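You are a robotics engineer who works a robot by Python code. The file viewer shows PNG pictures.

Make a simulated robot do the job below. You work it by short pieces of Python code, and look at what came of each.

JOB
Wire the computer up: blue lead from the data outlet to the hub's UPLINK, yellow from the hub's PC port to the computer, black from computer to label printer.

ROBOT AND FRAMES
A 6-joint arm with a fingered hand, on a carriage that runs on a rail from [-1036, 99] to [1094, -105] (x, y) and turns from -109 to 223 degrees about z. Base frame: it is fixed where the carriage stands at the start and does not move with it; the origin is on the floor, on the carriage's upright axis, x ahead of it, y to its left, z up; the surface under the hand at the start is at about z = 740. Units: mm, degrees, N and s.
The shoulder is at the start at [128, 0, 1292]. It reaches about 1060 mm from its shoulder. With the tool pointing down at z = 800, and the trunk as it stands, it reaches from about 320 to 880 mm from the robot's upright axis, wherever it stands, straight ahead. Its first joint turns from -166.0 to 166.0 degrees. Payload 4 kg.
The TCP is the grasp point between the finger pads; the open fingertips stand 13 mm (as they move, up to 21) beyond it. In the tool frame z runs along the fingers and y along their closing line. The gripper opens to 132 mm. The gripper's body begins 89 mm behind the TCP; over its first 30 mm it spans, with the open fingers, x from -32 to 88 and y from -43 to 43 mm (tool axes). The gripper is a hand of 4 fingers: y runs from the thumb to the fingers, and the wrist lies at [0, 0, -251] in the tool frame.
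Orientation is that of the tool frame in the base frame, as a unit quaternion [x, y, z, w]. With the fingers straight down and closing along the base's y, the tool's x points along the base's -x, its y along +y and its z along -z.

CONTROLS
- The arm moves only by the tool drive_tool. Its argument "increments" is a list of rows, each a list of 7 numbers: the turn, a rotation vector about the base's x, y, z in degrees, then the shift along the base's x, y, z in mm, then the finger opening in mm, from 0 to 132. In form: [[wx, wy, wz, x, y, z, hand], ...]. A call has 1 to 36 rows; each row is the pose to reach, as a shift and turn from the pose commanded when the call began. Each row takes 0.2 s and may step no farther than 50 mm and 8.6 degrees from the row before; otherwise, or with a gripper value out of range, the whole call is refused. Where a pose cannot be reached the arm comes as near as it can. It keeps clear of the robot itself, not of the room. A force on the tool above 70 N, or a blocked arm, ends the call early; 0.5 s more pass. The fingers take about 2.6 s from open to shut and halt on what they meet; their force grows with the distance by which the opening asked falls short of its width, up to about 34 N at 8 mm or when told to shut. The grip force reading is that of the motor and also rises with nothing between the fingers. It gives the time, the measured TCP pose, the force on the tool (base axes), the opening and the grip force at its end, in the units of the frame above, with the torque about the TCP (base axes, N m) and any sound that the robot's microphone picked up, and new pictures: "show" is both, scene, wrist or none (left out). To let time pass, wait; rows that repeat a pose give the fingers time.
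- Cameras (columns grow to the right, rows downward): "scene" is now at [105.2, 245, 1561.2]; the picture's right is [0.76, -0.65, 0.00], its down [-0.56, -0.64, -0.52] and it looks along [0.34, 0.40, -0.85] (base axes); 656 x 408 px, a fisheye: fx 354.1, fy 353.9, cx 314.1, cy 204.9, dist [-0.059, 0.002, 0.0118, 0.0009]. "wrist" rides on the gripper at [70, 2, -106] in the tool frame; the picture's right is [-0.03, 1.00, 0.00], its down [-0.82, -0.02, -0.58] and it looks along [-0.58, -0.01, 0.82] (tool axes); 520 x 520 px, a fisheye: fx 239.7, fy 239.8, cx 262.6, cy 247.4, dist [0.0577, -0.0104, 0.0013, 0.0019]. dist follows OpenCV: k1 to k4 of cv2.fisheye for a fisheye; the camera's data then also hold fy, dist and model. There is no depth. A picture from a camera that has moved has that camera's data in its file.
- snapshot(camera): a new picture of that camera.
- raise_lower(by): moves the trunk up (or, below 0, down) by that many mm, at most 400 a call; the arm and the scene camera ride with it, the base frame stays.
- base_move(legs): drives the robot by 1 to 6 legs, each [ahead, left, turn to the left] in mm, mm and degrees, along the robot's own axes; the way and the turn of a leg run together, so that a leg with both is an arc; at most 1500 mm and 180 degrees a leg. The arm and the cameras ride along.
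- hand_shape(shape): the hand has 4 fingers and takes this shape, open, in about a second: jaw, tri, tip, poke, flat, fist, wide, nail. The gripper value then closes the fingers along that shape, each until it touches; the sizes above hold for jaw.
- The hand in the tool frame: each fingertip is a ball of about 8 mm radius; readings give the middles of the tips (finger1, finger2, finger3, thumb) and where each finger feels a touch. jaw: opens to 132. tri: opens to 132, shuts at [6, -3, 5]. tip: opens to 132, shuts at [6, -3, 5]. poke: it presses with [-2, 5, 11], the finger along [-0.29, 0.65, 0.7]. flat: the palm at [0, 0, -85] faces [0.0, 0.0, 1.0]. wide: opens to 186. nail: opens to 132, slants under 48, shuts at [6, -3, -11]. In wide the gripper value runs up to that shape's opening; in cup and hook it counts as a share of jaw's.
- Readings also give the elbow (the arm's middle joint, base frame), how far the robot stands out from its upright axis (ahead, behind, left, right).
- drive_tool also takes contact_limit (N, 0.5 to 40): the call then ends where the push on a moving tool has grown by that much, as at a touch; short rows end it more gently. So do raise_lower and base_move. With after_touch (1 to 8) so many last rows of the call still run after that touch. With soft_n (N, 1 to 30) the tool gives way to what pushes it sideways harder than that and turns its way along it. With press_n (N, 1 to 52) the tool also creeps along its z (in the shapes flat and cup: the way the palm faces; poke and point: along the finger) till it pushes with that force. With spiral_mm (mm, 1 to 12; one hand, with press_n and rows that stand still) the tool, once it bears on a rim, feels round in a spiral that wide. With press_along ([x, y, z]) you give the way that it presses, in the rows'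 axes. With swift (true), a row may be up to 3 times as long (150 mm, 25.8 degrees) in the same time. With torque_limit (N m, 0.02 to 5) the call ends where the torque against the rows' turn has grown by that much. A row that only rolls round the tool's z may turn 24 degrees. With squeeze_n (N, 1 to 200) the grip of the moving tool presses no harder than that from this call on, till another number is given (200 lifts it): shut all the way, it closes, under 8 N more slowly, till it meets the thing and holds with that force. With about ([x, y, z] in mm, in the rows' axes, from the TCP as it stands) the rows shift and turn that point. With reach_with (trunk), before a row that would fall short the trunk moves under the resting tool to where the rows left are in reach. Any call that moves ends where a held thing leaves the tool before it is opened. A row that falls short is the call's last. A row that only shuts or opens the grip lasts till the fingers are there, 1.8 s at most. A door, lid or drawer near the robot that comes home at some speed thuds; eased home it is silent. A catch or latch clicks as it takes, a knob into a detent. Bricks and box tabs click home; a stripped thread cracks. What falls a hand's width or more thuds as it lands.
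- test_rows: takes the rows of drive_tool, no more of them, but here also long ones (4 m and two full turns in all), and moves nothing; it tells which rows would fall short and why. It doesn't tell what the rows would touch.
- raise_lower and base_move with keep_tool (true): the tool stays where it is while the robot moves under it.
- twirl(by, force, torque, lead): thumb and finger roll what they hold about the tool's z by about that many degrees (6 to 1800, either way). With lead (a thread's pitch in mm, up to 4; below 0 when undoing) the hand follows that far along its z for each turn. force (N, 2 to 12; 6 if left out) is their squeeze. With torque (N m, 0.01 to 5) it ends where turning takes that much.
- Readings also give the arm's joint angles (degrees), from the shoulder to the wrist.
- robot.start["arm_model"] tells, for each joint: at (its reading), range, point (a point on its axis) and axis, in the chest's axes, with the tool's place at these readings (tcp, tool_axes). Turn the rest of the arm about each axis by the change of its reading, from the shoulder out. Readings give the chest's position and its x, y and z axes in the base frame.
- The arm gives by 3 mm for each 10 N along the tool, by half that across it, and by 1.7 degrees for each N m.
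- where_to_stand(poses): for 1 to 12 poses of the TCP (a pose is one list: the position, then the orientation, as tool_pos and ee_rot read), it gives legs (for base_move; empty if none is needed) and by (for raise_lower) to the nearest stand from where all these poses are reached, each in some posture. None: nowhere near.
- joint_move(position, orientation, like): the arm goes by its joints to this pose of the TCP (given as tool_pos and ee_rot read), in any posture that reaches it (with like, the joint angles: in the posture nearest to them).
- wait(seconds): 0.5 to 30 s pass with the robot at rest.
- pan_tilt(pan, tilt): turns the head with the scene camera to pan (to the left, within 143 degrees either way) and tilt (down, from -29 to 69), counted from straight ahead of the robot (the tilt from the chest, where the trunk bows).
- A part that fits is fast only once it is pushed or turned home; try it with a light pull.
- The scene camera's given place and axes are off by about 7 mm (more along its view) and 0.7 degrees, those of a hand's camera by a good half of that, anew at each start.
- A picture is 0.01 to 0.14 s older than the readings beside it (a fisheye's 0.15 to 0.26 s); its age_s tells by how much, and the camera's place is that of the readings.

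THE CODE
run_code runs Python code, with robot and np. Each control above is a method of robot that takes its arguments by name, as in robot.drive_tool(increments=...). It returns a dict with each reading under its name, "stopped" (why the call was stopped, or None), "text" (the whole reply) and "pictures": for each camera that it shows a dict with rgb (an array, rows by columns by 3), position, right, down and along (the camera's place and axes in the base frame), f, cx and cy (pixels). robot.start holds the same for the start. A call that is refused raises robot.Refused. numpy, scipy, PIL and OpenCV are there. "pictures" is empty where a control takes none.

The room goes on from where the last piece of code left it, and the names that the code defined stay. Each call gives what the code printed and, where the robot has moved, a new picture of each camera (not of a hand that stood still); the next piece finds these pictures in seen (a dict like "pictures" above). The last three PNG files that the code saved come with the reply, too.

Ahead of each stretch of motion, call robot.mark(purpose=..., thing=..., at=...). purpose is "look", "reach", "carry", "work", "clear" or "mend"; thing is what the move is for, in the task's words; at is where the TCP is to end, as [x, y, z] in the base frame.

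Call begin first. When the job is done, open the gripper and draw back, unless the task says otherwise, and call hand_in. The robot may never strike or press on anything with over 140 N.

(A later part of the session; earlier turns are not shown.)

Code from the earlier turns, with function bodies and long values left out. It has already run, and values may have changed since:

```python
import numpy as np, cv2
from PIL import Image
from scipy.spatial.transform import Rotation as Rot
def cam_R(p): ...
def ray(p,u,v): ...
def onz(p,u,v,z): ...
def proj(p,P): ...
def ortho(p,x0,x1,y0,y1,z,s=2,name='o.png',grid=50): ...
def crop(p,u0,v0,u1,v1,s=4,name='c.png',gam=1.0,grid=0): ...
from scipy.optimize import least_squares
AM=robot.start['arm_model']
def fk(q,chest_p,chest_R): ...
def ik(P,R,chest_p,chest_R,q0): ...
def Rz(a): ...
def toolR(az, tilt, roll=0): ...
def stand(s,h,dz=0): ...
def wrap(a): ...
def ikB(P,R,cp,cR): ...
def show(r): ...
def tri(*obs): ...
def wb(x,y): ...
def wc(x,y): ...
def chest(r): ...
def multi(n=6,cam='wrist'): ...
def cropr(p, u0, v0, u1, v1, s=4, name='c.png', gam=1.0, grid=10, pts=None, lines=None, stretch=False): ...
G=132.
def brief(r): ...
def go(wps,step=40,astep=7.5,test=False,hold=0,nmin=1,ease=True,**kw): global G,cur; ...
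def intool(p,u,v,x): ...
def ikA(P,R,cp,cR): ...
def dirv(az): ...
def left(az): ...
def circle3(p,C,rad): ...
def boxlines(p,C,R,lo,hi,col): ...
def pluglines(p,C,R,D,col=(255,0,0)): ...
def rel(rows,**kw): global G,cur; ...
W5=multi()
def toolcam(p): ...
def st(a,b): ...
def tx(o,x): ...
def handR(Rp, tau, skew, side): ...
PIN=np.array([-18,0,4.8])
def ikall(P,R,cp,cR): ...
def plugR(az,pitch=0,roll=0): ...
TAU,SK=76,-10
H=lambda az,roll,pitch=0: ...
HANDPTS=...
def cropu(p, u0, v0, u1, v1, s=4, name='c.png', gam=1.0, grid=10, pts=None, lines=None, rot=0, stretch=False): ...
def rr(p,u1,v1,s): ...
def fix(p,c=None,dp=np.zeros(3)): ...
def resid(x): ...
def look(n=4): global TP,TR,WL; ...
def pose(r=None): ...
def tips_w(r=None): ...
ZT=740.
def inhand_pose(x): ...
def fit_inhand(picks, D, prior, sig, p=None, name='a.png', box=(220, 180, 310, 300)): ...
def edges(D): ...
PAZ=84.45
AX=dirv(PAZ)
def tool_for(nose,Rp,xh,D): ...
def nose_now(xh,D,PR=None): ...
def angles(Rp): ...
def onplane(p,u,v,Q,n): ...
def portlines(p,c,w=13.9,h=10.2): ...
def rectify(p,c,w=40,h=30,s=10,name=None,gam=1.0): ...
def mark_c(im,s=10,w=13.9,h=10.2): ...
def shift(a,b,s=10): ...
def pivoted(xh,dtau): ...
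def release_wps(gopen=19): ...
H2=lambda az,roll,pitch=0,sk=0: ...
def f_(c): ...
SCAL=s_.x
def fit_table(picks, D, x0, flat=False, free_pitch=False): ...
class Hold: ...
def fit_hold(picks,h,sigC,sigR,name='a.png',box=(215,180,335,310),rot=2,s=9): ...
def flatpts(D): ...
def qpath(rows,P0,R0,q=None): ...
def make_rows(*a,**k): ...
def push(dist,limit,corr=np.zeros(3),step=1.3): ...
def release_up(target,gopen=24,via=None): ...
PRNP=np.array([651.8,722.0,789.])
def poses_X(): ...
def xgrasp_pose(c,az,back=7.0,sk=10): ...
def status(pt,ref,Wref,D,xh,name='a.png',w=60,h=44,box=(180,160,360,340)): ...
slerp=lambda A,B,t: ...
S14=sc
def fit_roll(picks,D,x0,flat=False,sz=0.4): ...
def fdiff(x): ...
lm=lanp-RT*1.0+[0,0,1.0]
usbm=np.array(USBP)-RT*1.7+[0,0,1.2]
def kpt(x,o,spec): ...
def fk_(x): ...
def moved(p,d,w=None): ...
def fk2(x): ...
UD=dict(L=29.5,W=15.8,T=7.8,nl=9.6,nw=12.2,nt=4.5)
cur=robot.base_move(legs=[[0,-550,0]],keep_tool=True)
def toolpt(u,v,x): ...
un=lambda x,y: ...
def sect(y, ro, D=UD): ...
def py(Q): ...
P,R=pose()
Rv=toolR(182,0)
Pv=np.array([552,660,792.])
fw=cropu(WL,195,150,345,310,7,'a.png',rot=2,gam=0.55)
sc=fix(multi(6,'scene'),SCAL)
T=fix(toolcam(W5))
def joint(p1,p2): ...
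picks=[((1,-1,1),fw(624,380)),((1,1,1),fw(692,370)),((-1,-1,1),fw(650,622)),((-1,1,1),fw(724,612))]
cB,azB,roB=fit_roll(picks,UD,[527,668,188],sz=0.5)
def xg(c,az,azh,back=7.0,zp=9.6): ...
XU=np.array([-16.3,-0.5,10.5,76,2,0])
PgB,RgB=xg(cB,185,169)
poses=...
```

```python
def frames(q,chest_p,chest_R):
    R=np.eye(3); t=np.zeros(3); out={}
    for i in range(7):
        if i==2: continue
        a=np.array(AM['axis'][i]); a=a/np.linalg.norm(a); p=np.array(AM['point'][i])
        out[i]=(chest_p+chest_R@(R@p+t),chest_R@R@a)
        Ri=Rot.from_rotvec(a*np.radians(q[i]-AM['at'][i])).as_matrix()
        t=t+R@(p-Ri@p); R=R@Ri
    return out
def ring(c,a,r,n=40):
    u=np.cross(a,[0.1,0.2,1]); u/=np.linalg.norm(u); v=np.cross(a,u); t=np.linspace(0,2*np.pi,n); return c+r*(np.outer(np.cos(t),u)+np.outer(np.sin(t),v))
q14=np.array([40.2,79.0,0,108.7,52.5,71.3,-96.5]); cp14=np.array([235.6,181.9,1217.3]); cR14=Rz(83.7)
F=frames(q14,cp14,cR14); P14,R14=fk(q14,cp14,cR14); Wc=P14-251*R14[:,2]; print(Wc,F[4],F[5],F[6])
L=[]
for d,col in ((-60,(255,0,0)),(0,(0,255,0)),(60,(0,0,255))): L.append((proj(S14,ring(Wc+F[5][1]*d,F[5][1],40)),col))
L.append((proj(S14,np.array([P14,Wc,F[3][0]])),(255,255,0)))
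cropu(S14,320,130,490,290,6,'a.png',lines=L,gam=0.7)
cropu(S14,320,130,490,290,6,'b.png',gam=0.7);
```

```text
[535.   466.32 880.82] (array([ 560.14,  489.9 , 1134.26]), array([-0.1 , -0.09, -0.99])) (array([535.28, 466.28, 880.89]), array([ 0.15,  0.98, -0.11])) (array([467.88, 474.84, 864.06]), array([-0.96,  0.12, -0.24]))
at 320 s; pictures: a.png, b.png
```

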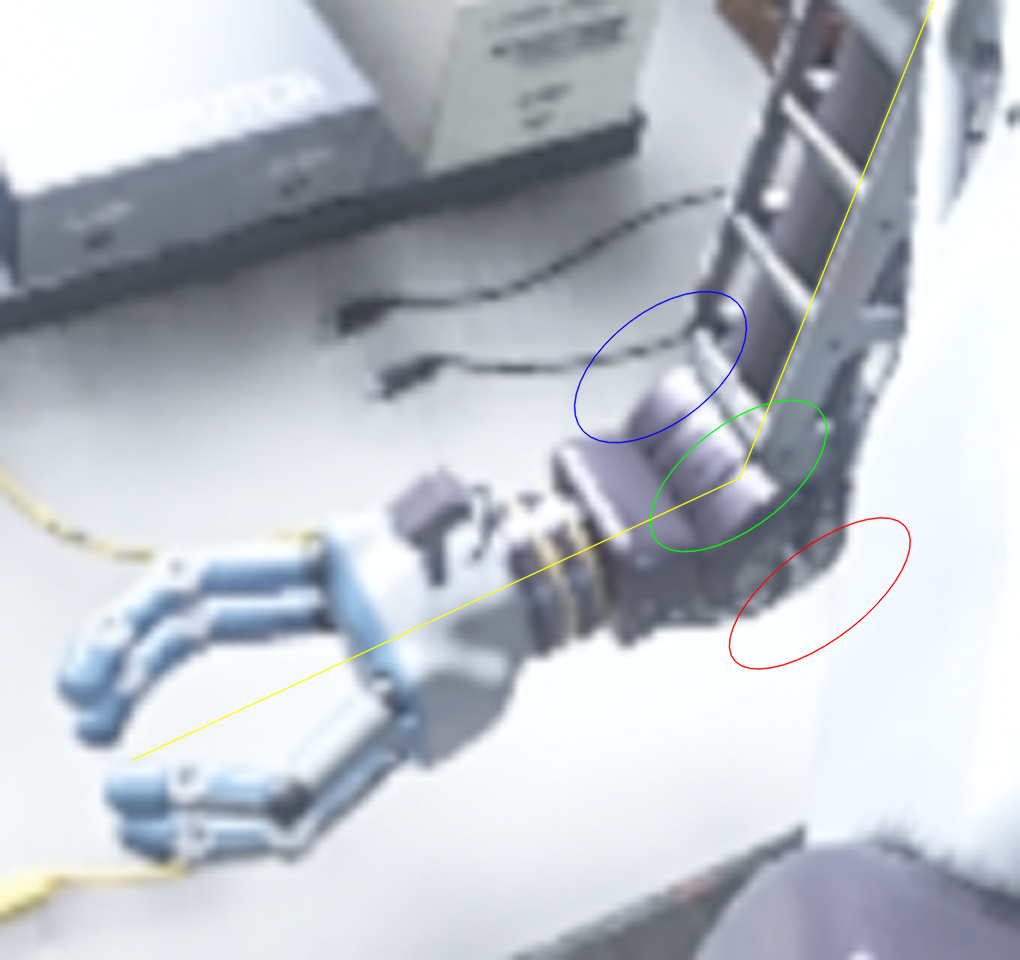

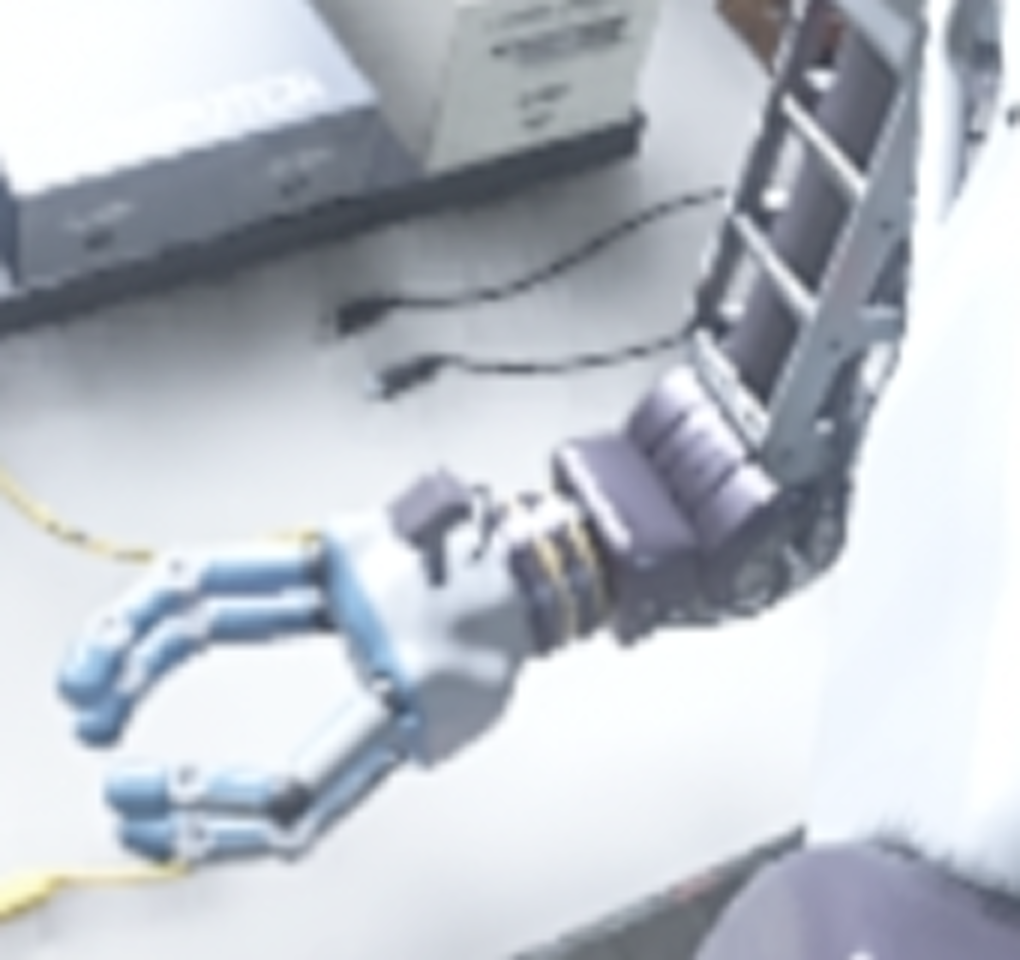

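```python
Ra=toolR(187,0); Pa=np.array([527.5,629.6,756.5])-dirv(187)*18
robot.mark(purpose='reach',thing="the black lead's near plug",at=[float(x) for x in Pa])
go([(Pa+[1,3,22],Ra,18),(Pa,Ra,18)],step=13,hold=1)
look(4); print(TP)
fw=cropu(WL,205,170,325,300,8,'a.png',rot=2,gam=0.55,lines=pluglines(WL,np.array([524.5,629,748]),plugR(187,0,90),UD))
```

```text
stopped: None | time: 321.5 | tool_pos: [543.9, 632.2, 753.2] | ee_rot: [0.998, 0.059, 0.001, -0.002] | wrist_force: [0.1, 0.3, 1.2] | wrist_torque: [-0.02, -0.04, 0.06] | finger_gap: 18.4 | finger_force: 0.0 | joint angles: [-32.0, 66.3, 0.0, 95.8, -0.5, 17.7, -160.5]
  * joints allow a turn about the tool's z of [330.0, -10.0]
  tips [[19.4, 16.2, 5.4], [-18.1, 16.3, 4.6], [-18.4, -16.8, 5.1], [17.9, -16.8, 4.2]]
[544.75 632.48 755.2 ]
at 322 s; pictures: scene, wrist, a.png
```

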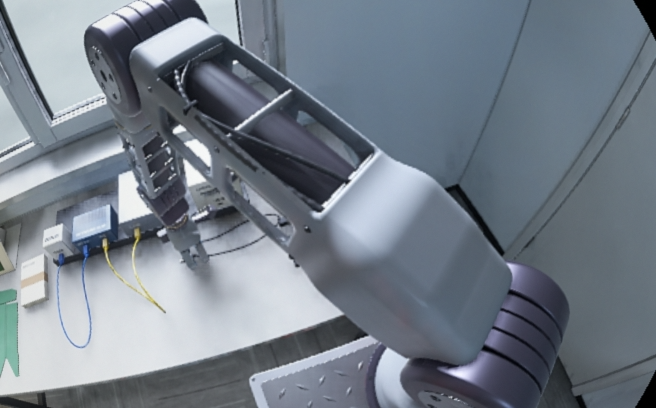

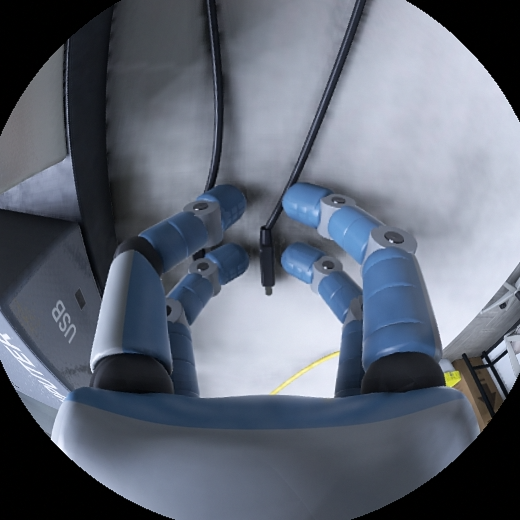

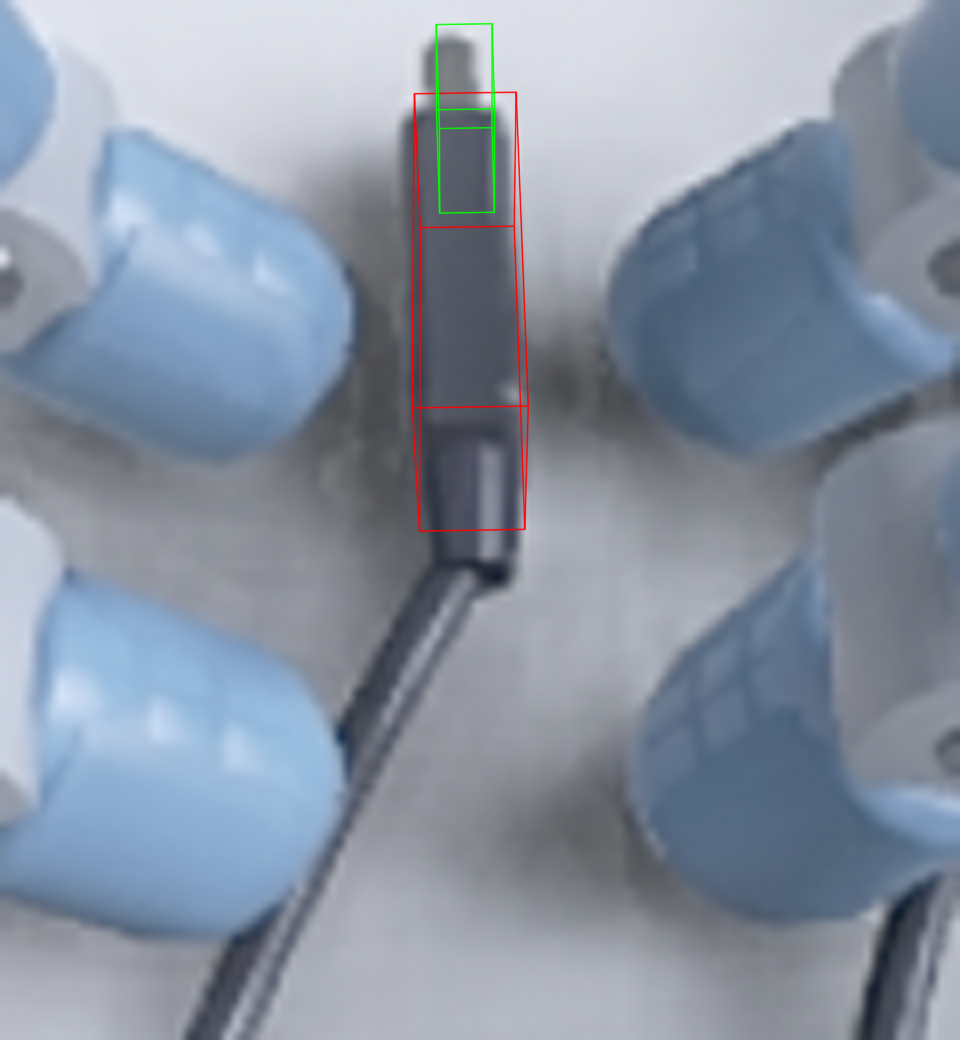

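```python
rel([[0,0,0,0,-0.6,2,12],[0,0,0,0,-0.6,2,4.5],[0,0,0,0,-0.6,2,4.5]])
P,R=pose()
if cur['finger_force']>4:
    Rb=toolR(194,0); Pb=np.array([552,530,P[2]])-dirv(194)*18
    robot.mark(purpose='carry',thing="the black lead's near plug, out of the knuckles' way",at=[float(x) for x in Pb])
    go([(P+[0,-4,9],R,G),((P+Pb)/2+[-3,0,14],slerp(R,Rb,.5),G),(Pb+[0,3,8],Rb,G),(Pb+[0,0,1.0],Rb,G)],step=16,hold=1)
look(4); print(TP)
fw=cropu(WL,205,170,325,300,8,'a.png',rot=2,gam=0.55)
```

```text
stopped: None | time: 323.1 | tool_pos: [544.4, 632.5, 757.6] | ee_rot: [0.998, 0.059, 0.001, -0.002] | wrist_force: [0.3, -0.1, 0.9] | wrist_torque: [0.0, 0.01, -0.01] | finger_gap: 4.8 | finger_force: 0.1 | joint angles: [-32.0, 66.0, 0.0, 96.0, -0.4, 17.8, -160.5]
  * mean force [-0.05, -0.01, 0.61]
  * touch [None, [-19.4, 4.1, 4.9], [-16.9, -4.8, 6.4], None]
  * joints allow a turn about the tool's z of [330.0, -10.0]
  tips [[17.9, 11.1, 5.9], [-18.0, 12.0, 6.6], [-19.1, -11.1, 6.2], [17.2, -9.7, 5.4]]
[543.72 631.95 756.84]
at 323 s; pictures: scene, wrist, a.png
```

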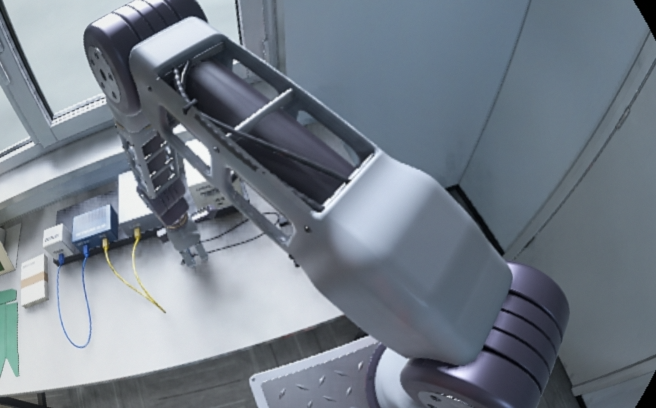

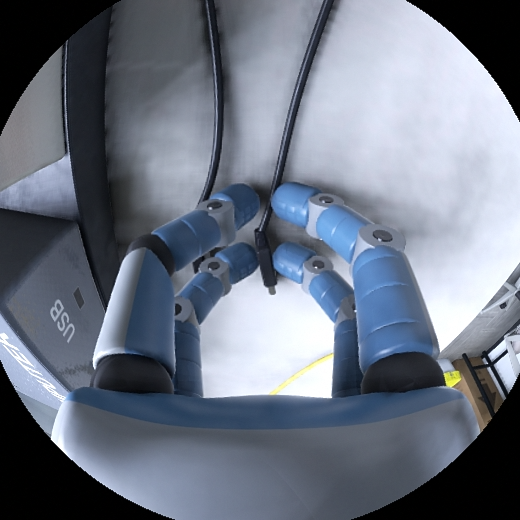

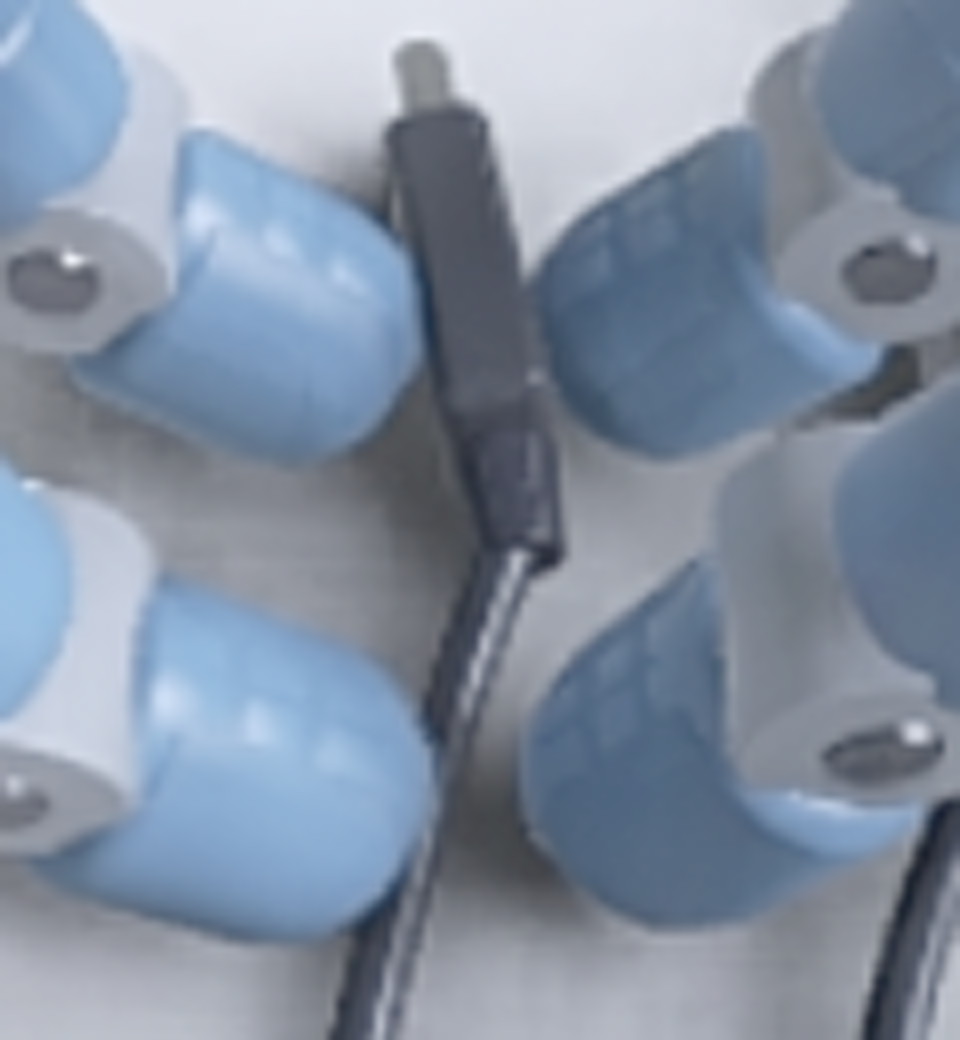

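```python
rel([[0,0,0,0,0,0,2.5],[0,0,0,0,0,0,2.5]])
P,R=pose()
if cur['finger_force']>4:
    Rb=toolR(192,0); Pb=np.array([552,530,P[2]])-dirv(192)*18
    robot.mark(purpose='carry',thing="the black lead's near plug, out of the knuckles' way",at=[float(x) for x in Pb])
    go([(P+[0,-4,9],R,G),((P+Pb)/2+[-3,0,14],slerp(R,Rb,.5),G),(Pb+[0,3,8],Rb,G),(Pb+[0,0,1.2],Rb,G)],step=16,hold=1)
look(4); print(TP)
fw=cropu(WL,205,170,325,300,8,'a.png',rot=2,gam=0.55)
```

```text
stopped: None | time: 324.6 | tool_pos: [543.4, 630.5, 756.0] | ee_rot: [0.998, 0.059, 0.001, -0.002] | wrist_force: [-0.3, -0.4, -0.2] | wrist_torque: [0.0, -0.01, 0.0] | finger_gap: 0.0 | finger_force: 34.5 | joint angles: [-32.0, 66.1, 0.0, 96.0, -0.5, 17.8, -160.5]
  * mean force [0.03, 0.34, 0.85]
  * touch [None, [-19.3, 3.7, 3.3], [-18.3, -4.9, 4.6], None]
  * joints allow a turn about the tool's z of [330.0, -10.0]
  tips [[17.7, 6.6, 6.4], [-18.4, 8.1, 4.3], [-17.6, -10.1, 4.8], [18.9, 0.0, 4.1]]
stopped: None | time: 326.9 | tool_pos: [570.5, 535.2, 757.4] | ee_rot: [0.994, 0.106, -0.001, -0.003] | wrist_force: [0.7, -0.2, -0.5] | wrist_torque: [-0.01, -0.01, -0.01] | finger_gap: 0.0 | finger_force: 34.5 | joint angles: [-34.2, 61.9, 0.0, 114.3, 0.6, 3.6, -164.7]
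  * touch [None, [-19.1, 4.0, 3.4], [-19.0, -4.5, 5.1], None]
  * joints allow a turn about the tool's z of [340.0, -10.0]
  tips [[17.7, 6.6, 6.4], [-18.4, 8.1, 4.3], [-17.6, -10.1, 4.8], [18.9, 0.0, 4.1]]
[569.64 534.08 759.07]
at 328 s; pictures: scene, wrist, a.png
```

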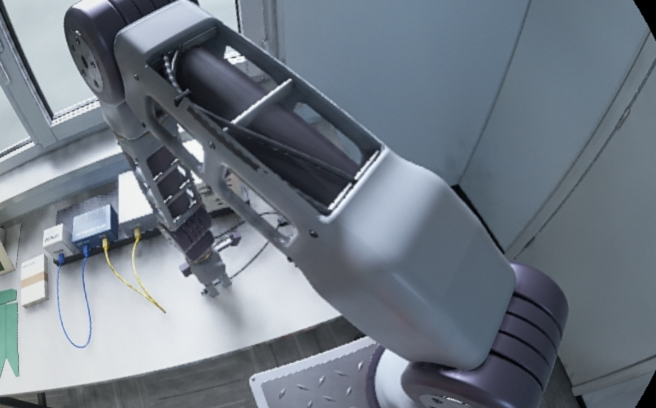

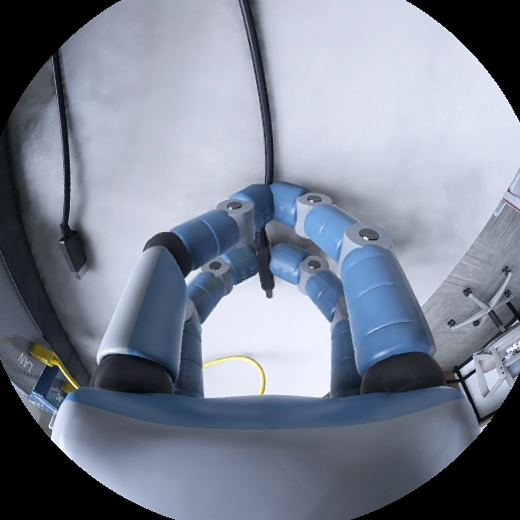

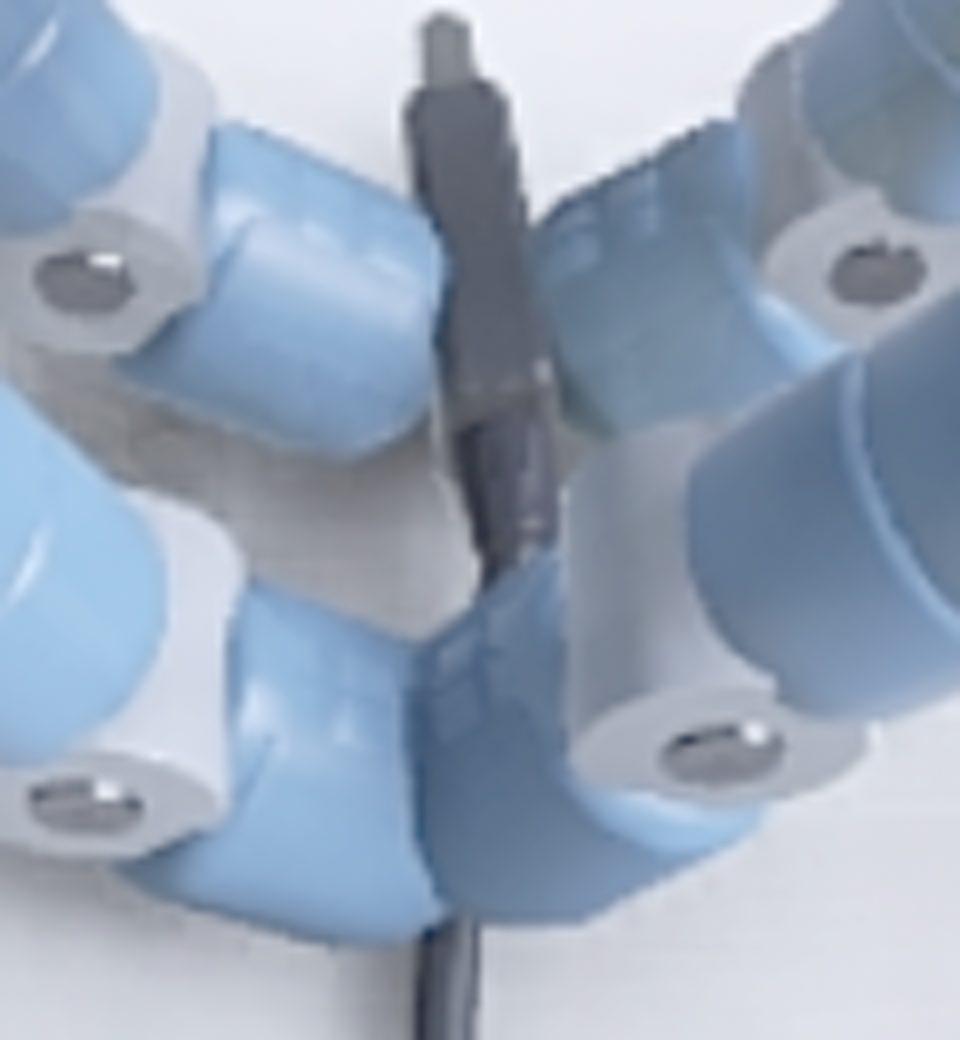

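```python
P,R=pose()
PpreB=PgB+np.array([30,-15,62])
wp=[(P+[0,8,28],R,22),(np.array([562,610,825.]),slerp(R,RgB,0.10),22),(np.array([562,645,838.]),slerp(R,RgB,0.45),20),(PpreB,RgB,18)]
head=[[0,0,0,0,0,0,12],[0,0,0,0,0,0,22],[0,0,0,0,0,10,22]]
more=make_rows(wp,22,step=26,astep=7,start=(P,R),ease=False)
rows=[[float(x) for x in r_] for r_ in head+more+[more[-1]]]
t=robot.test_rows(increments=rows)['text']; print(len(rows),t[:200]); Q=qpath(rows,P,R); print(Q)
for r_ in rows:
    R_=Rot.from_rotvec(r_[:3],degrees=True).as_matrix()@R; pts=P+r_[3:6]+HANDPTS@R_.T; print(np.round(pts[:,2].min(),0),np.round(((pts-lm)@AX).max()),end=' | ')
```

```text
29 would fall short: row 8, 9, 10, 11, 12, 13, 14, 15, 16, 17, 18, 19, 20, 21, 22, 23, 24, 25, 26, 27, 28, 29 (row 8: the arm can't take that pose from this posture; short by 6.0 mm and 5.0 degrees; anot
[[ -34.35   61.95  114.26   -0.52    3.5  -163.33    0.  ]
 [ -34.35   61.95  114.26   -0.52    3.5  -163.33    0.  ]
 [ -34.35   60.59  115.01   -0.45    4.11 -163.41    0.  ]
 [ -33.94   58.74  114.99   -0.29    5.98 -163.99    0.  ]
 [ -33.67   57.14  114.56  -13.29    5.5  -155.01    0.  ]
 [ -33.32   55.91  113.94  -30.67    4.75 -142.3     0.  ]
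 [ -32.86   54.83  113.24  -51.23    4.21 -126.54    0.  ]
 [ -32.94   54.44  115.2  -126.71    5.11  -56.35    0.  ]
 [ -32.91   54.4   117.47 -154.83   10.62  -33.78    0.  ]
 [ -32.64   54.62  119.56 -164.83   16.87  -29.59    0.  ]
 [ -32.1    55.11  121.42 -170.8    23.28  -29.75    0.  ]
 [ -31.27   55.86  123.   -175.47   29.69  -31.64    0.  ]
 [ -30.14   56.84  124.25 -179.7    35.96  -34.44    0.  ]
 [ -28.72   58.02  125.14 -183.87   41.97  -37.84    0.  ]
 [ -27.01   59.37  125.62 -188.19   47.59  -41.67    0.  ]
 [ -25.14   61.07  125.92 -192.61   53.19  -45.92    0.  ]
 [ -23.08   62.92  125.82 -197.3    58.29  -50.49    0.  ]
 [ -20.84   64.79  125.25 -202.37   62.64  -55.22    0.  ]
 [ -18.5    66.61  124.21 -207.81   66.17  -59.98    0.  ]
 [ -16.13   68.35  122.72 -213.56   68.9   -64.6     0.  ]
 [ -13.83   69.97  120.81 -219.55   70.88  -68.95    0.  ]
 [ -11.68   71.47  118.53 -225.7    72.24  -72.9     0.  ]
 [  -9.72   72.85  115.9  -231.92   73.13  -76.39    0.  ]
 [  -8.01   74.12  112.97 -238.13   73.72  -79.39    0.  ]
 [  -6.58   75.3   109.79 -244.27   74.16  -81.93    0.  ]
 [  -5.43   76.39  106.39 -250.28   74.56  -84.06    0.  ]
 [  -4.56   77.42  102.82 -256.13   75.04  -85.87    0.  ]
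 [  -3.95   78.4    99.11 -261.78   75.63  -87.45    0.  ]
 [  -3.95   78.4    99.11 -261.78   75.63  -87.45    0.  ]]
746.0 -137.0 | 746.0 -137.0 | 756.0 -137.0 | 771.0 -130.0 | 783.0 -111.0 | 794.0 -91.0 | 805.0 -71.0 | 806.0 -68.0 | 805.0 -68.0 | 805.0 -66.0 | 804.0 -64.0 | 804.0 -62.0 | 804.0 -60.0 | 804.0 -57.0 | 804.0 -56.0 | 802.0 -55.0 | 801.0 -51.0 | 800.0 -48.0 | 799.0 -46.0 | 798.0 -44.0 | 798.0 -43.0 | 797.0 -42.0 | 798.0 -42.0 | 798.0 -38.0 | 799.0 -35.0 | 800.0 -32.0 | 801.0 -30.0 | 802.0 -28.0 | 802.0 -28.0 |
at 331 s; pictures: scene, wrist
```

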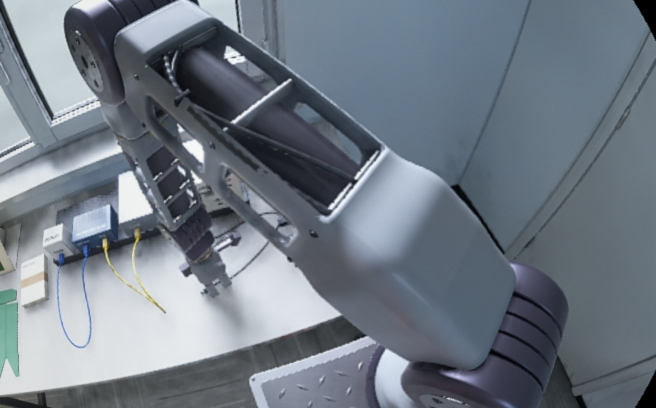

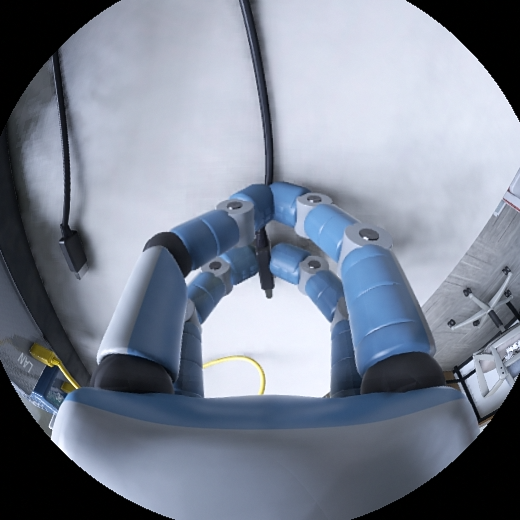

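```python
cp,cR=chest(cur)
Pm=np.array([562,625,832.]); Rm=toolR(184,0)
qa,e=ikA(Pm,Rm,cp,cR); qb=ikall(PpreB,RgB,cp,cR)[1]; print(qa,qb)
wp=[(P+[0,8,28],R,22),(Pm,Rm,22)]
for t in np.linspace(0,1,7)[1:]:
    Pq,Rq=fk(qa+(qb-qa)*t,cp,cR); wp.append((Pm+(PpreB-Pm)*t+np.array([0,0,12])*np.sin(np.pi*t),Rq,22-4*t))
more=make_rows(wp,22,step=34,astep=7.8,start=(P,R),ease=False)
rows=[[float(x) for x in r_] for r_ in head+more+[more[-1]]]
t=robot.test_rows(increments=rows)['text']; print(len(rows),t[:200]); Q=qpath(rows,P,R); print(Q[::2])
mx=-99
for r_ in rows:
    R_=Rot.from_rotvec(r_[:3],degrees=True).as_matrix()@R; pts=P+r_[3:6]+HANDPTS@R_.T; d=(pts-lm)@AX; m=pts[:,2]<900
    print(np.round(pts[:,2].min(),0),np.round(d.max()),np.round(d[m].max()),end=' | ')
```

```text
[ -30.51   56.21    0.    103.26    0.     20.53 -159.59] [ -3.95  78.4    0.    99.12  98.23  75.63 -87.47]
33 every row is in reach
fingertips at the last pose, as now bent (base frame): [[557.0, 663.0, 846.0], [568.0, 663.0, 811.0], [564.0, 646.0, 811.0], [558.0, 657.0, 847.0]]
[[ -34.35   61.95  114.26   -0.52    3.5  -163.33    0.  ]
 [ -34.35   60.59  115.01   -0.45    4.11 -163.41    0.  ]
 [ -32.41   57.12  110.68   -0.09   12.03 -162.47    0.  ]
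 [ -30.3    56.42  102.47    1.12   21.98 -158.66    0.  ]
 [ -28.67   57.96   97.55    7.21   30.85 -151.55    0.  ]
 [ -26.69   59.71   93.08   12.51   38.68 -143.51    0.  ]
 [ -24.35   61.8    88.82   17.82   46.03 -135.48    0.  ]
 [ -21.86   63.79   85.55   23.27   51.98 -127.2     0.  ]
 [ -19.16   65.89   83.02   29.24   57.1  -119.36    0.  ]
 [ -16.45   67.72   81.79   35.7    60.8  -111.78    0.  ]
 [ -13.71   69.45   81.71   42.9    63.56 -105.06    0.  ]
 [ -11.08   70.97   82.93   50.86   65.36  -99.24    0.  ]
 [  -8.64   72.39   85.3    59.73   66.66  -94.69    0.  ]
 [  -6.5    73.86   88.57   69.6    68.05  -91.47    0.  ]
 [  -4.87   75.46   92.55   80.42   70.06  -89.45    0.  ]
 [  -3.97   77.46   96.8    92.13   73.55  -88.26    0.  ]
 [  -3.95   78.4    99.1    98.22   75.63  -87.46    0.  ]]
746.0 -137.0 -137.0 | 746.0 -137.0 -137.0 | 756.0 -137.0 -137.0 | 776.0 -125.0 -125.0 | 792.0 -97.0 -97.0 | 808.0 -69.0 -69.0 | 819.0 -48.0 -50.0 | 819.0 -41.0 -50.0 | 819.0 -22.0 -44.0 | 818.0 -3.0 -37.0 | 818.0 13.0 -32.0 | 817.0 29.0 -28.0 | 816.0 43.0 -26.0 | 816.0 54.0 -8.0 | 815.0 63.0 -6.0 | 814.0 70.0 -6.0 | 812.0 74.0 -7.0 | 811.0 76.0 -10.0 | 810.0 74.0 -14.0 | 809.0 76.0 -19.0 | 808.0 82.0 -1.0 | 807.0 84.0 -9.0 | 806.0 83.0 4.0 | 805.0 79.0 6.0 | 804.0 72.0 7.0 | 803.0 62.0 22.0 | 803.0 49.0 16.0 | 802.0 33.0 9.0 | 802.0 15.0 15.0 | 802.0 -6.0 -6.0 | 802.0 -24.0 -24.0 | 802.0 -28.0 -28.0 | 802.0 -28.0 -28.0 |
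at 334 s; pictures: scene, wrist
```

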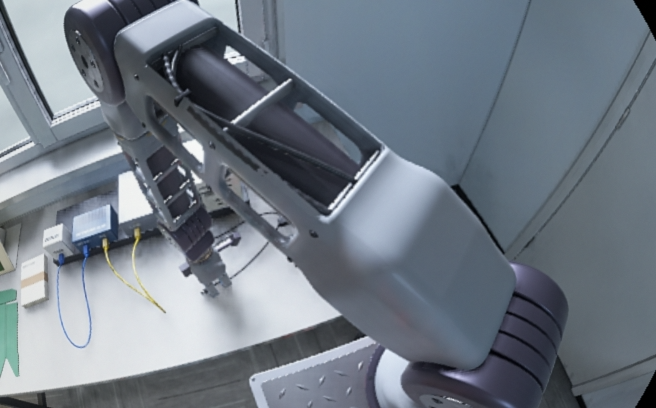

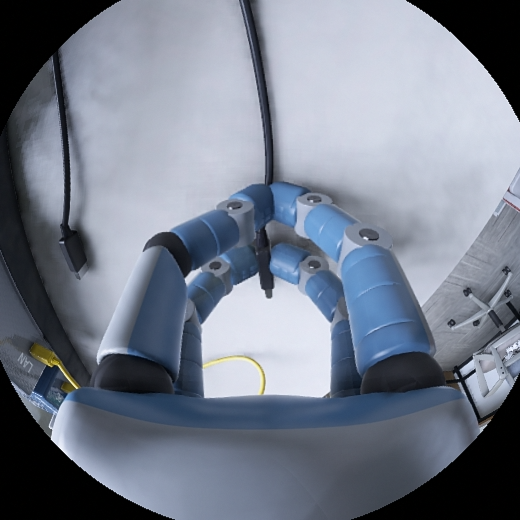

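```python
cp2,cR2=stand(440,84,-74); cp2=cp2+cR2@np.array([204-128.4,0,0])
for azm in (150,140):
    Pm=np.array([560,630,845.]); Rm=toolR(azm,0)
    q,e=ikA(Pm,Rm,cp2,cR2); print(azm,q)
    rr=make_rows([(PpreB,RgB,18)],22,step=30,astep=7,start=(Pm,Rm),ease=False); out=[]
    for r_ in rr:
        R_=Rot.from_rotvec(r_[:3],degrees=True).as_matrix()@Rm; q,e=ik(Pm+r_[3:6],R_,cp2,cR2,q); pts=Pm+r_[3:6]+HANDPTS@R_.T
        out.append(np.r_[q[[0,1,3,4,5,6]],pts[:,2].min(),((pts-lm)@AX).max()])
    print(np.round(out))
Pm=np.array([560,630,845.]); Rm=toolR(148,0)
more=make_rows([(P+[0,8,28],R,22),(Pm,Rm,20)],22,step=26,astep=7.5,start=(P,R),ease=False)
rows=[[float(x) for x in r_] for r_ in head+more+[more[-1]]]
t=robot.test_rows(increments=rows)['text']; print(len(rows),t[:200])
```

```text
150 [   6.09   51.01    0.    115.61   -0.     13.38 -162.09]
[[   6.   52.  112.    2.   20. -159.  829.  -20.]
 [   7.   53.  108.    4.   26. -156.  826.   -1.]
 [   8.   55.  105.    6.   33. -153.  823.   16.]
 [   9.   57.  101.    8.   39. -150.  821.   31.]
 [  10.   59.   98.    9.   44. -146.  818.   44.]
 [  10.   61.   94.   11.   50. -143.  815.   55.]
 [  12.   63.   91.   13.   55. -139.  812.   63.]
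 [  13.   65.   87.   15.   60. -136.  810.   68.]
 [  14.   67.   84.   17.   64. -132.  808.   71.]
 [  15.   69.   81.   19.   69. -128.  806.   71.]
 [  16.   71.   79.   21.   73. -124.  804.   77.]
 [  18.   72.   77.   24.   76. -120.  802.   82.]
 [  19.   74.   75.   26.   79. -116.  801.   85.]
 [  20.   76.   73.   29.   82. -112.  799.   84.]
 [  21.   77.   72.   32.   84. -108.  799.   81.]
 [  23.   79.   72.   35.   85. -103.  798.   75.]
 [  24.   80.   71.   37.   86.  -99.  798.   66.]
 [  25.   80.   72.   41.   87.  -95.  797.   54.]
 [  26.   81.   73.   44.   87.  -92.  798.   41.]
 [  27.   81.   74.   47.   87.  -88.  798.   25.]
 [  29.   82.   76.   50.   87.  -85.  799.    7.]
 [  30.   82.   78.   54.   86.  -81.  800.  -12.]
 [  31.   82.   80.   57.   85.  -78.  801.  -24.]
 [  32.   81.   83.   61.   83.  -76.  802.  -28.]]
140 [   6.09   51.01    0.    115.61   -0.     13.38 -152.09]
[[   7.   52.  112.    3.   20. -151.  829.  -19.]
 [   7.   53.  109.    6.   26. -148.  826.   -1.]
 [   8.   55.  105.    8.   32. -145.  823.   14.]
 [   9.   57.  101.   10.   38. -142.  820.   28.]
 [  10.   58.   98.   12.   44. -139.  817.   39.]
 [  11.   60.   95.   14.   49. -136.  814.   48.]
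 [  12.   62.   91.   15.   54. -133.  812.   54.]
 [  14.   64.   88.   17.   59. -129.  809.   57.]
 [  15.   66.   85.   20.   63. -126.  807.   59.]
 [  16.   68.   83.   22.   68. -122.  805.   68.]
 [  17.   70.   80.   24.   71. -118.  803.   74.]
 [  19.   72.   78.   26.   75. -114.  802.   77.]
 [  20.   74.   76.   29.   77. -110.  800.   77.]
 [  21.   75.   75.   32.   80. -106.  799.   75.]
 [  23.   77.   74.   35.   82. -103.  799.   69.]
 [  24.   78.   74.   37.   83.  -99.  798.   61.]
 [  25.   79.   74.   41.   84.  -95.  798.   51.]
 [  26.   80.   74.   44.   85.  -91.  798.   38.]
 [  27.   80.   75.   47.   85.  -88.  798.   23.]
 [  29.   81.   77.   50.   85.  -84.  799.    6.]
 [  30.   81.   78.   54.   85.  -81.  800.  -13.]
 [  31.   81.   80.   57.   84.  -78.  801.  -24.]
 [  32.   81.   83.   61.   83.  -76.  802.  -28.]]
12 every row is in reach
fingertips at the last pose, as now bent (base frame): [[573.0, 615.0, 838.0], [541.0, 632.0, 840.0], [550.0, 647.0, 839.0], [577.0, 619.0, 840.0]]
at 338 s; pictures: scene, wrist
```

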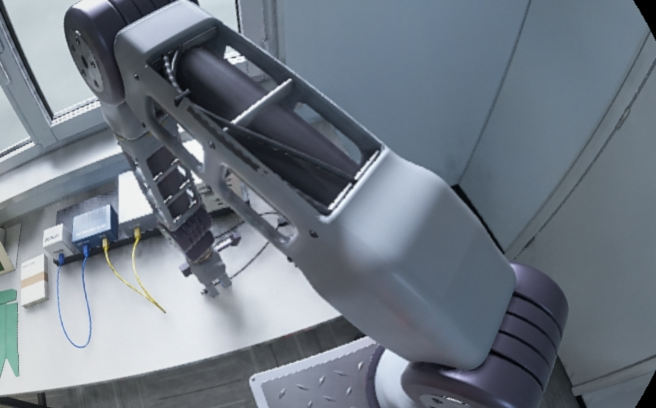

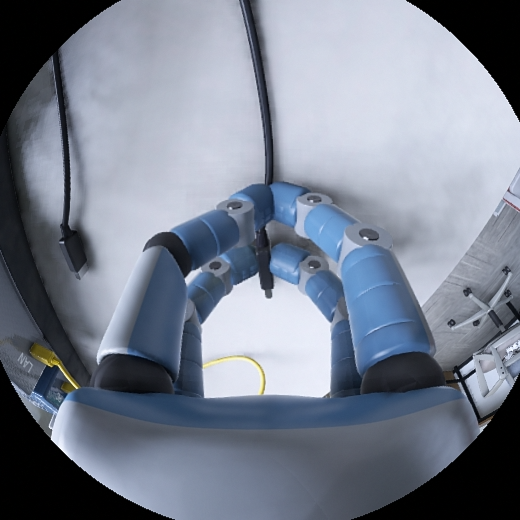

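```python
def evalpath(wp,start,q,cp_,cR_,step=32,astep=7.8):
    rr=make_rows(wp,20,step=step,astep=astep,start=start,ease=False); out=[]
    for r_ in rr:
        R_=Rot.from_rotvec(r_[:3],degrees=True).as_matrix()@start[1]; q,e=ik(start[0]+r_[3:6],R_,cp_,cR_,q); pts=start[0]+r_[3:6]+HANDPTS@R_.T
        d=(pts-lm)@AX; m=pts[:,2]<930
        out.append(np.r_[q[[0,1,3,4,5,6]],pts[:,2].min(),d[m].max(),d.max()])
    return np.array(out)
Pm=np.array([560,625,845.]); Rm=toolR(140,0); q,e=ikA(Pm,Rm,cp2,cR2)
res=[]
for azp in (150,165,180):
  for tilt in (25,35,45):
    for rz in (60,80,100,120):
        zt=np.array([np.sin(np.radians(tilt))*np.cos(np.radians(azp)),np.sin(np.radians(tilt))*np.sin(np.radians(azp)),-np.cos(np.radians(tilt))])
        ax=np.cross([0,0,-1.],zt); Rmid=Rot.from_rotvec(ax/np.linalg.norm(ax)*np.radians(tilt)).as_matrix()@toolR(140-rz,0)
        o=evalpath([(np.array([560,620,850.]),Rmid,20),(PpreB,RgB,18)],(Pm,Rm),q,cp2,cR2)
        dq=np.abs(np.diff(o[:,:6],axis=0)).max()
        if abs(o[-1,3]-61)<3 and dq<14 and o[:,7].max()<-15: res.append((len(o),round(dq,1),o[:,7].max().round(),o[:,8].max().round(),o[:,4].min().round(),azp,tilt,rz,Rmid))
res.sort(key=lambda t:(t[0],t[1]))
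for r_ in res[:12]: print(r_[:8])
```

```text
(21, np.float64(5.7), np.float64(-26.0), np.float64(-2.0), np.float64(18.0), 180, 45, 100)
(21, np.float64(6.6), np.float64(-19.0), np.float64(-8.0), np.float64(17.0), 180, 35, 80)
(21, np.float64(6.9), np.float64(-16.0), np.float64(-7.0), np.float64(18.0), 180, 45, 80)
(22, np.float64(5.9), np.float64(-25.0), np.float64(-13.0), np.float64(17.0), 180, 35, 100)
(22, np.float64(5.9), np.float64(-28.0), np.float64(12.0), np.float64(18.0), 180, 45, 120)
(22, np.float64(6.2), np.float64(-17.0), np.float64(-3.0), np.float64(16.0), 180, 25, 80)
(22, np.float64(6.7), np.float64(-24.0), np.float64(-17.0), np.float64(16.0), 180, 25, 100)
(22, np.float64(6.8), np.float64(-28.0), np.float64(-12.0), np.float64(17.0), 165, 45, 120)
(22, np.float64(8.0), np.float64(-28.0), np.float64(-24.0), np.float64(16.0), 165, 35, 100)
(22, np.float64(8.8), np.float64(-28.0), np.float64(-18.0), np.float64(17.0), 165, 45, 100)
(22, np.float64(9.0), np.float64(-26.0), np.float64(-25.0), np.float64(16.0), 165, 35, 80)
(22, np.float64(9.4), np.float64(-27.0), np.float64(-25.0), np.float64(17.0), 165, 45, 80)
at 338 s; pictures: none, as the robot has not moved
```

```python
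Rmid=[r_ for r_ in res if r_[5:8]==(165,35,100)][0][8]
P,R=pose()
more=make_rows([(P+[0,8,28],R,22),(Pm,Rm,20)],22,step=26,astep=7.5,start=(P,R),ease=False)
rows=[[float(x) for x in r_] for r_ in head+more+[more[-1]]]
robot.mark(purpose='clear',thing="the black lead's near plug",at=[float(x) for x in Pm])
rel(rows)
robot.mark(purpose='reach',thing="the black lead's plug for the computer",at=[float(x) for x in PgB])
cur=robot.base_move(legs=[[0,326,0]],keep_tool=True); brief(cur); print(cur['robot x, y, heading'])
look(5); W26=WL
ortho(WL,440,840,460,740,748,2.5,'o.png')
sc=fix(multi(4,'scene'),SCAL); Image.fromarray(sc['rgb']).resize((1312,816),Image.BICUBIC).save('c.png')
```

```text
stopped: None | time: 344.8 | tool_pos: [561.2, 623.1, 842.9] | ee_rot: [0.939, -0.344, -0.002, 0.002] | wrist_force: [0.3, -0.6, -0.7] | wrist_torque: [-0.02, 0.0, -0.02] | finger_gap: 20.7 | finger_force: 0.1 | joint angles: [-30.5, 54.6, 0.0, 103.9, 0.8, 21.5, -116.1]
  * joints allow a turn about the tool's z of [290.0, -50.0]
  tips [[18.5, 17.9, 5.2], [-18.1, 18.4, 5.3], [-17.1, -17.3, 5.6], [18.3, -18.0, 5.3]]
stopped: None | time: 351.7 | tool_pos: [569.4, 622.7, 843.9] | ee_rot: [0.939, -0.345, -0.002, 0.001] | wrist_force: [0.5, -0.1, 0.2] | wrist_torque: [-0.01, -0.03, 0.05] | finger_gap: 20.7 | finger_force: 0.0 | joint angles: [6.0, 51.0, 0.0, 116.7, 1.1, 12.5, -153.2]
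  tips [[18.5, 17.9, 5.2], [-18.1, 18.4, 5.3], [-18.5, -17.7, 4.6], [18.3, -18.0, 5.3]]
[441.3, -40.0, 83.4]
at 352 s; pictures: scene, wrist, o.png, c.png
```

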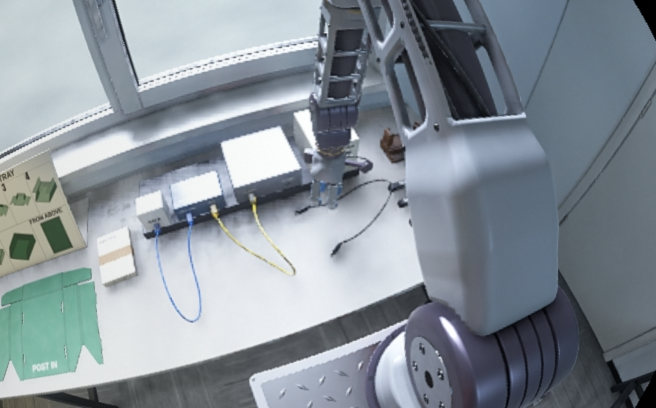

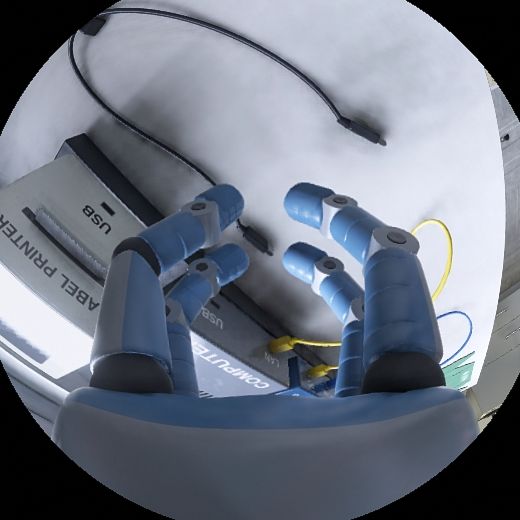

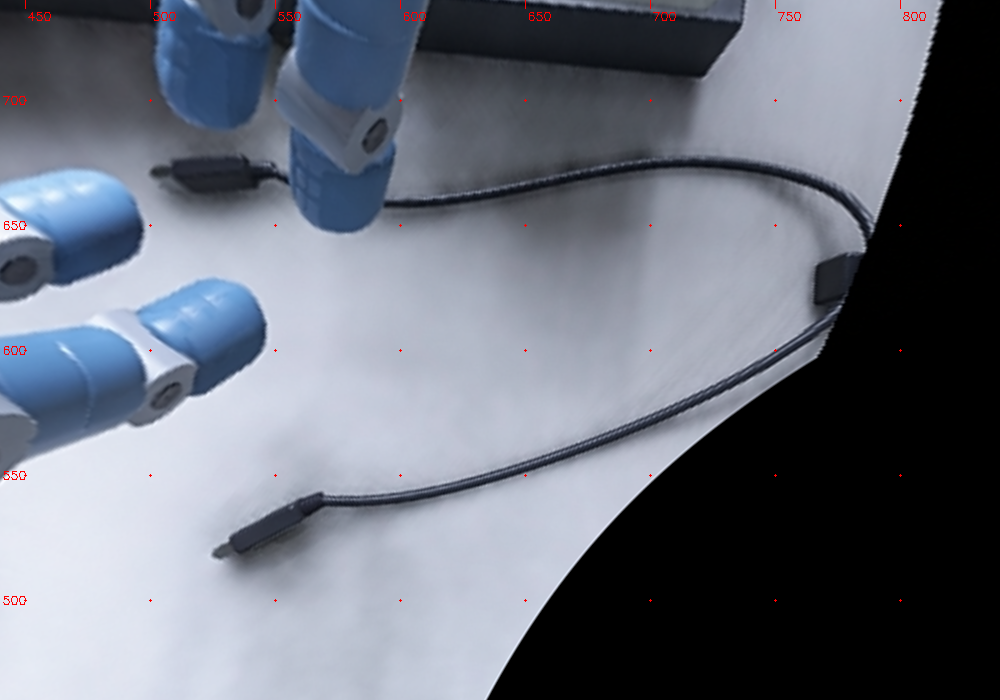

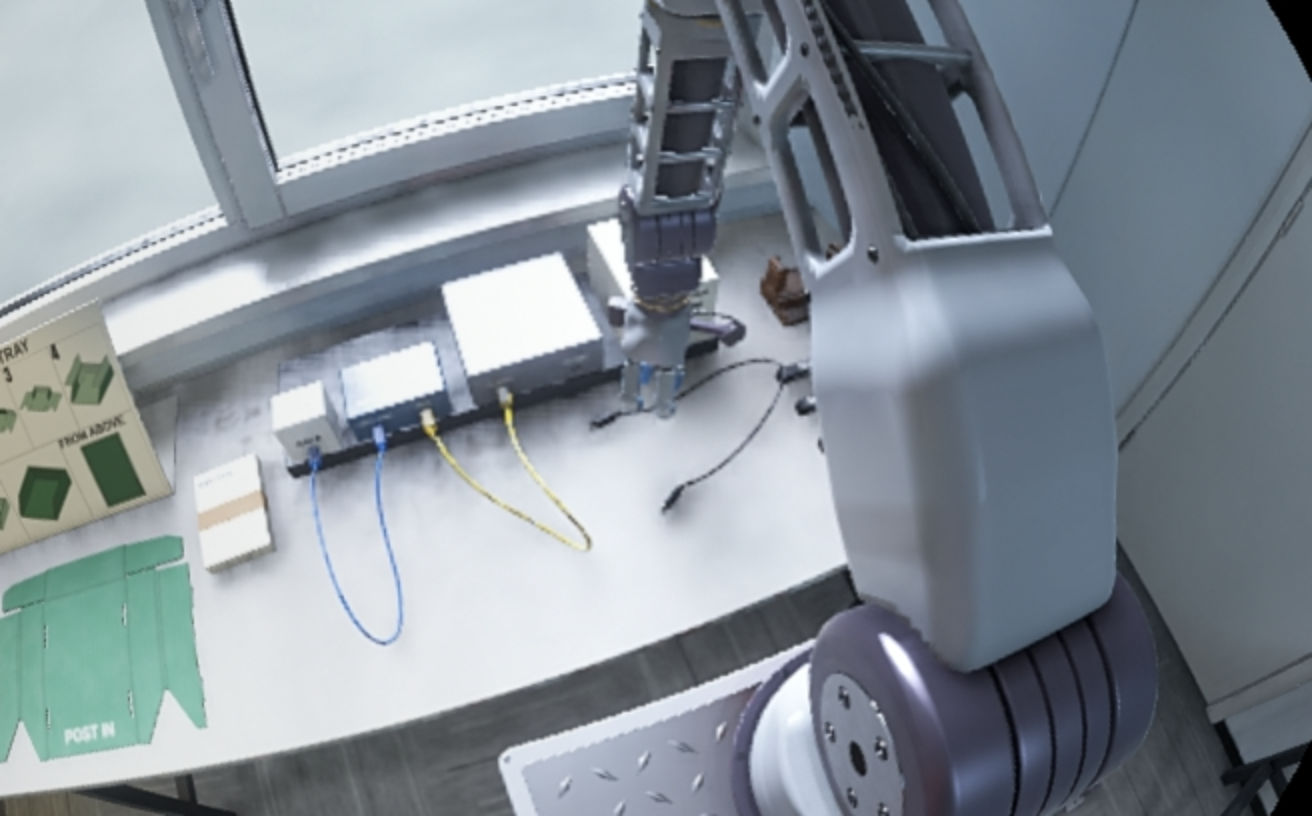

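```python
PgB,RgB=xg([526.5,670,748],182,169)
PpreB=PgB+np.array([14,-6,38])
wp=[(np.array([562,620,850.]),Rmid,20),(PgB+[26,-14,60],RgB,18),(PpreB,RgB,18)]
t=go(wp,step=26,astep=7.6,test=True)
P,R=pose(); cp,cR=chest(cur); o=evalpath(wp,(P,R),np.array(cur['joint angles']),cp,cR); print(o[:,6].min(),o[:,7].max(),o[:,8].max(),o[-1])
if 'every row' in t['text']: go(wp,step=26,astep=7.6,hold=1)
look(6); W27=WL; print(TP)
Image.fromarray(WL['rgb']).resize((1040,1040),Image.BICUBIC).save('b.png')
fw=cropu(WL,215,190,315,300,9,'a.png',gam=0.55,lines=pluglines(WL,np.array([526.5,670,748]),plugR(182,0,90),UD))
```

```text
28 every row is in reach
fingertips at the last pose, as now bent (base frame): [[543.0, 683.0, 822.0], [551.0, 681.0, 787.0], [544.0, 646.0, 787.0], [535.0, 647.0, 823.0]]
777.8538410978543 -21.10627086555891 -21.10627086555891 [ 28.44  84.14  81.49  63.53  82.16 -76.76 777.85 -21.11 -21.11]
stopped: None | time: 357.7 | tool_pos: [547.2, 663.0, 805.6] | ee_rot: [0.075, 0.785, 0.059, -0.612] | wrist_force: [-0.1, 0.4, -0.1] | wrist_torque: [-0.01, 0.01, 0.03] | finger_gap: 18.1 | finger_force: 0.0 | joint angles: [28.5, 84.2, 0.0, 81.6, 63.6, 82.0, -76.9]
  * joints allow a turn about the tool's z of [250.0, -90.0]
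  tips [[17.9, 16.6, 6.0], [-18.1, 16.8, 4.7], [-19.4, -17.2, 5.1], [18.8, -18.0, 5.3]]
[547.17 663.87 804.89]
at 358 s; pictures: scene, wrist, b.png, a.png
```

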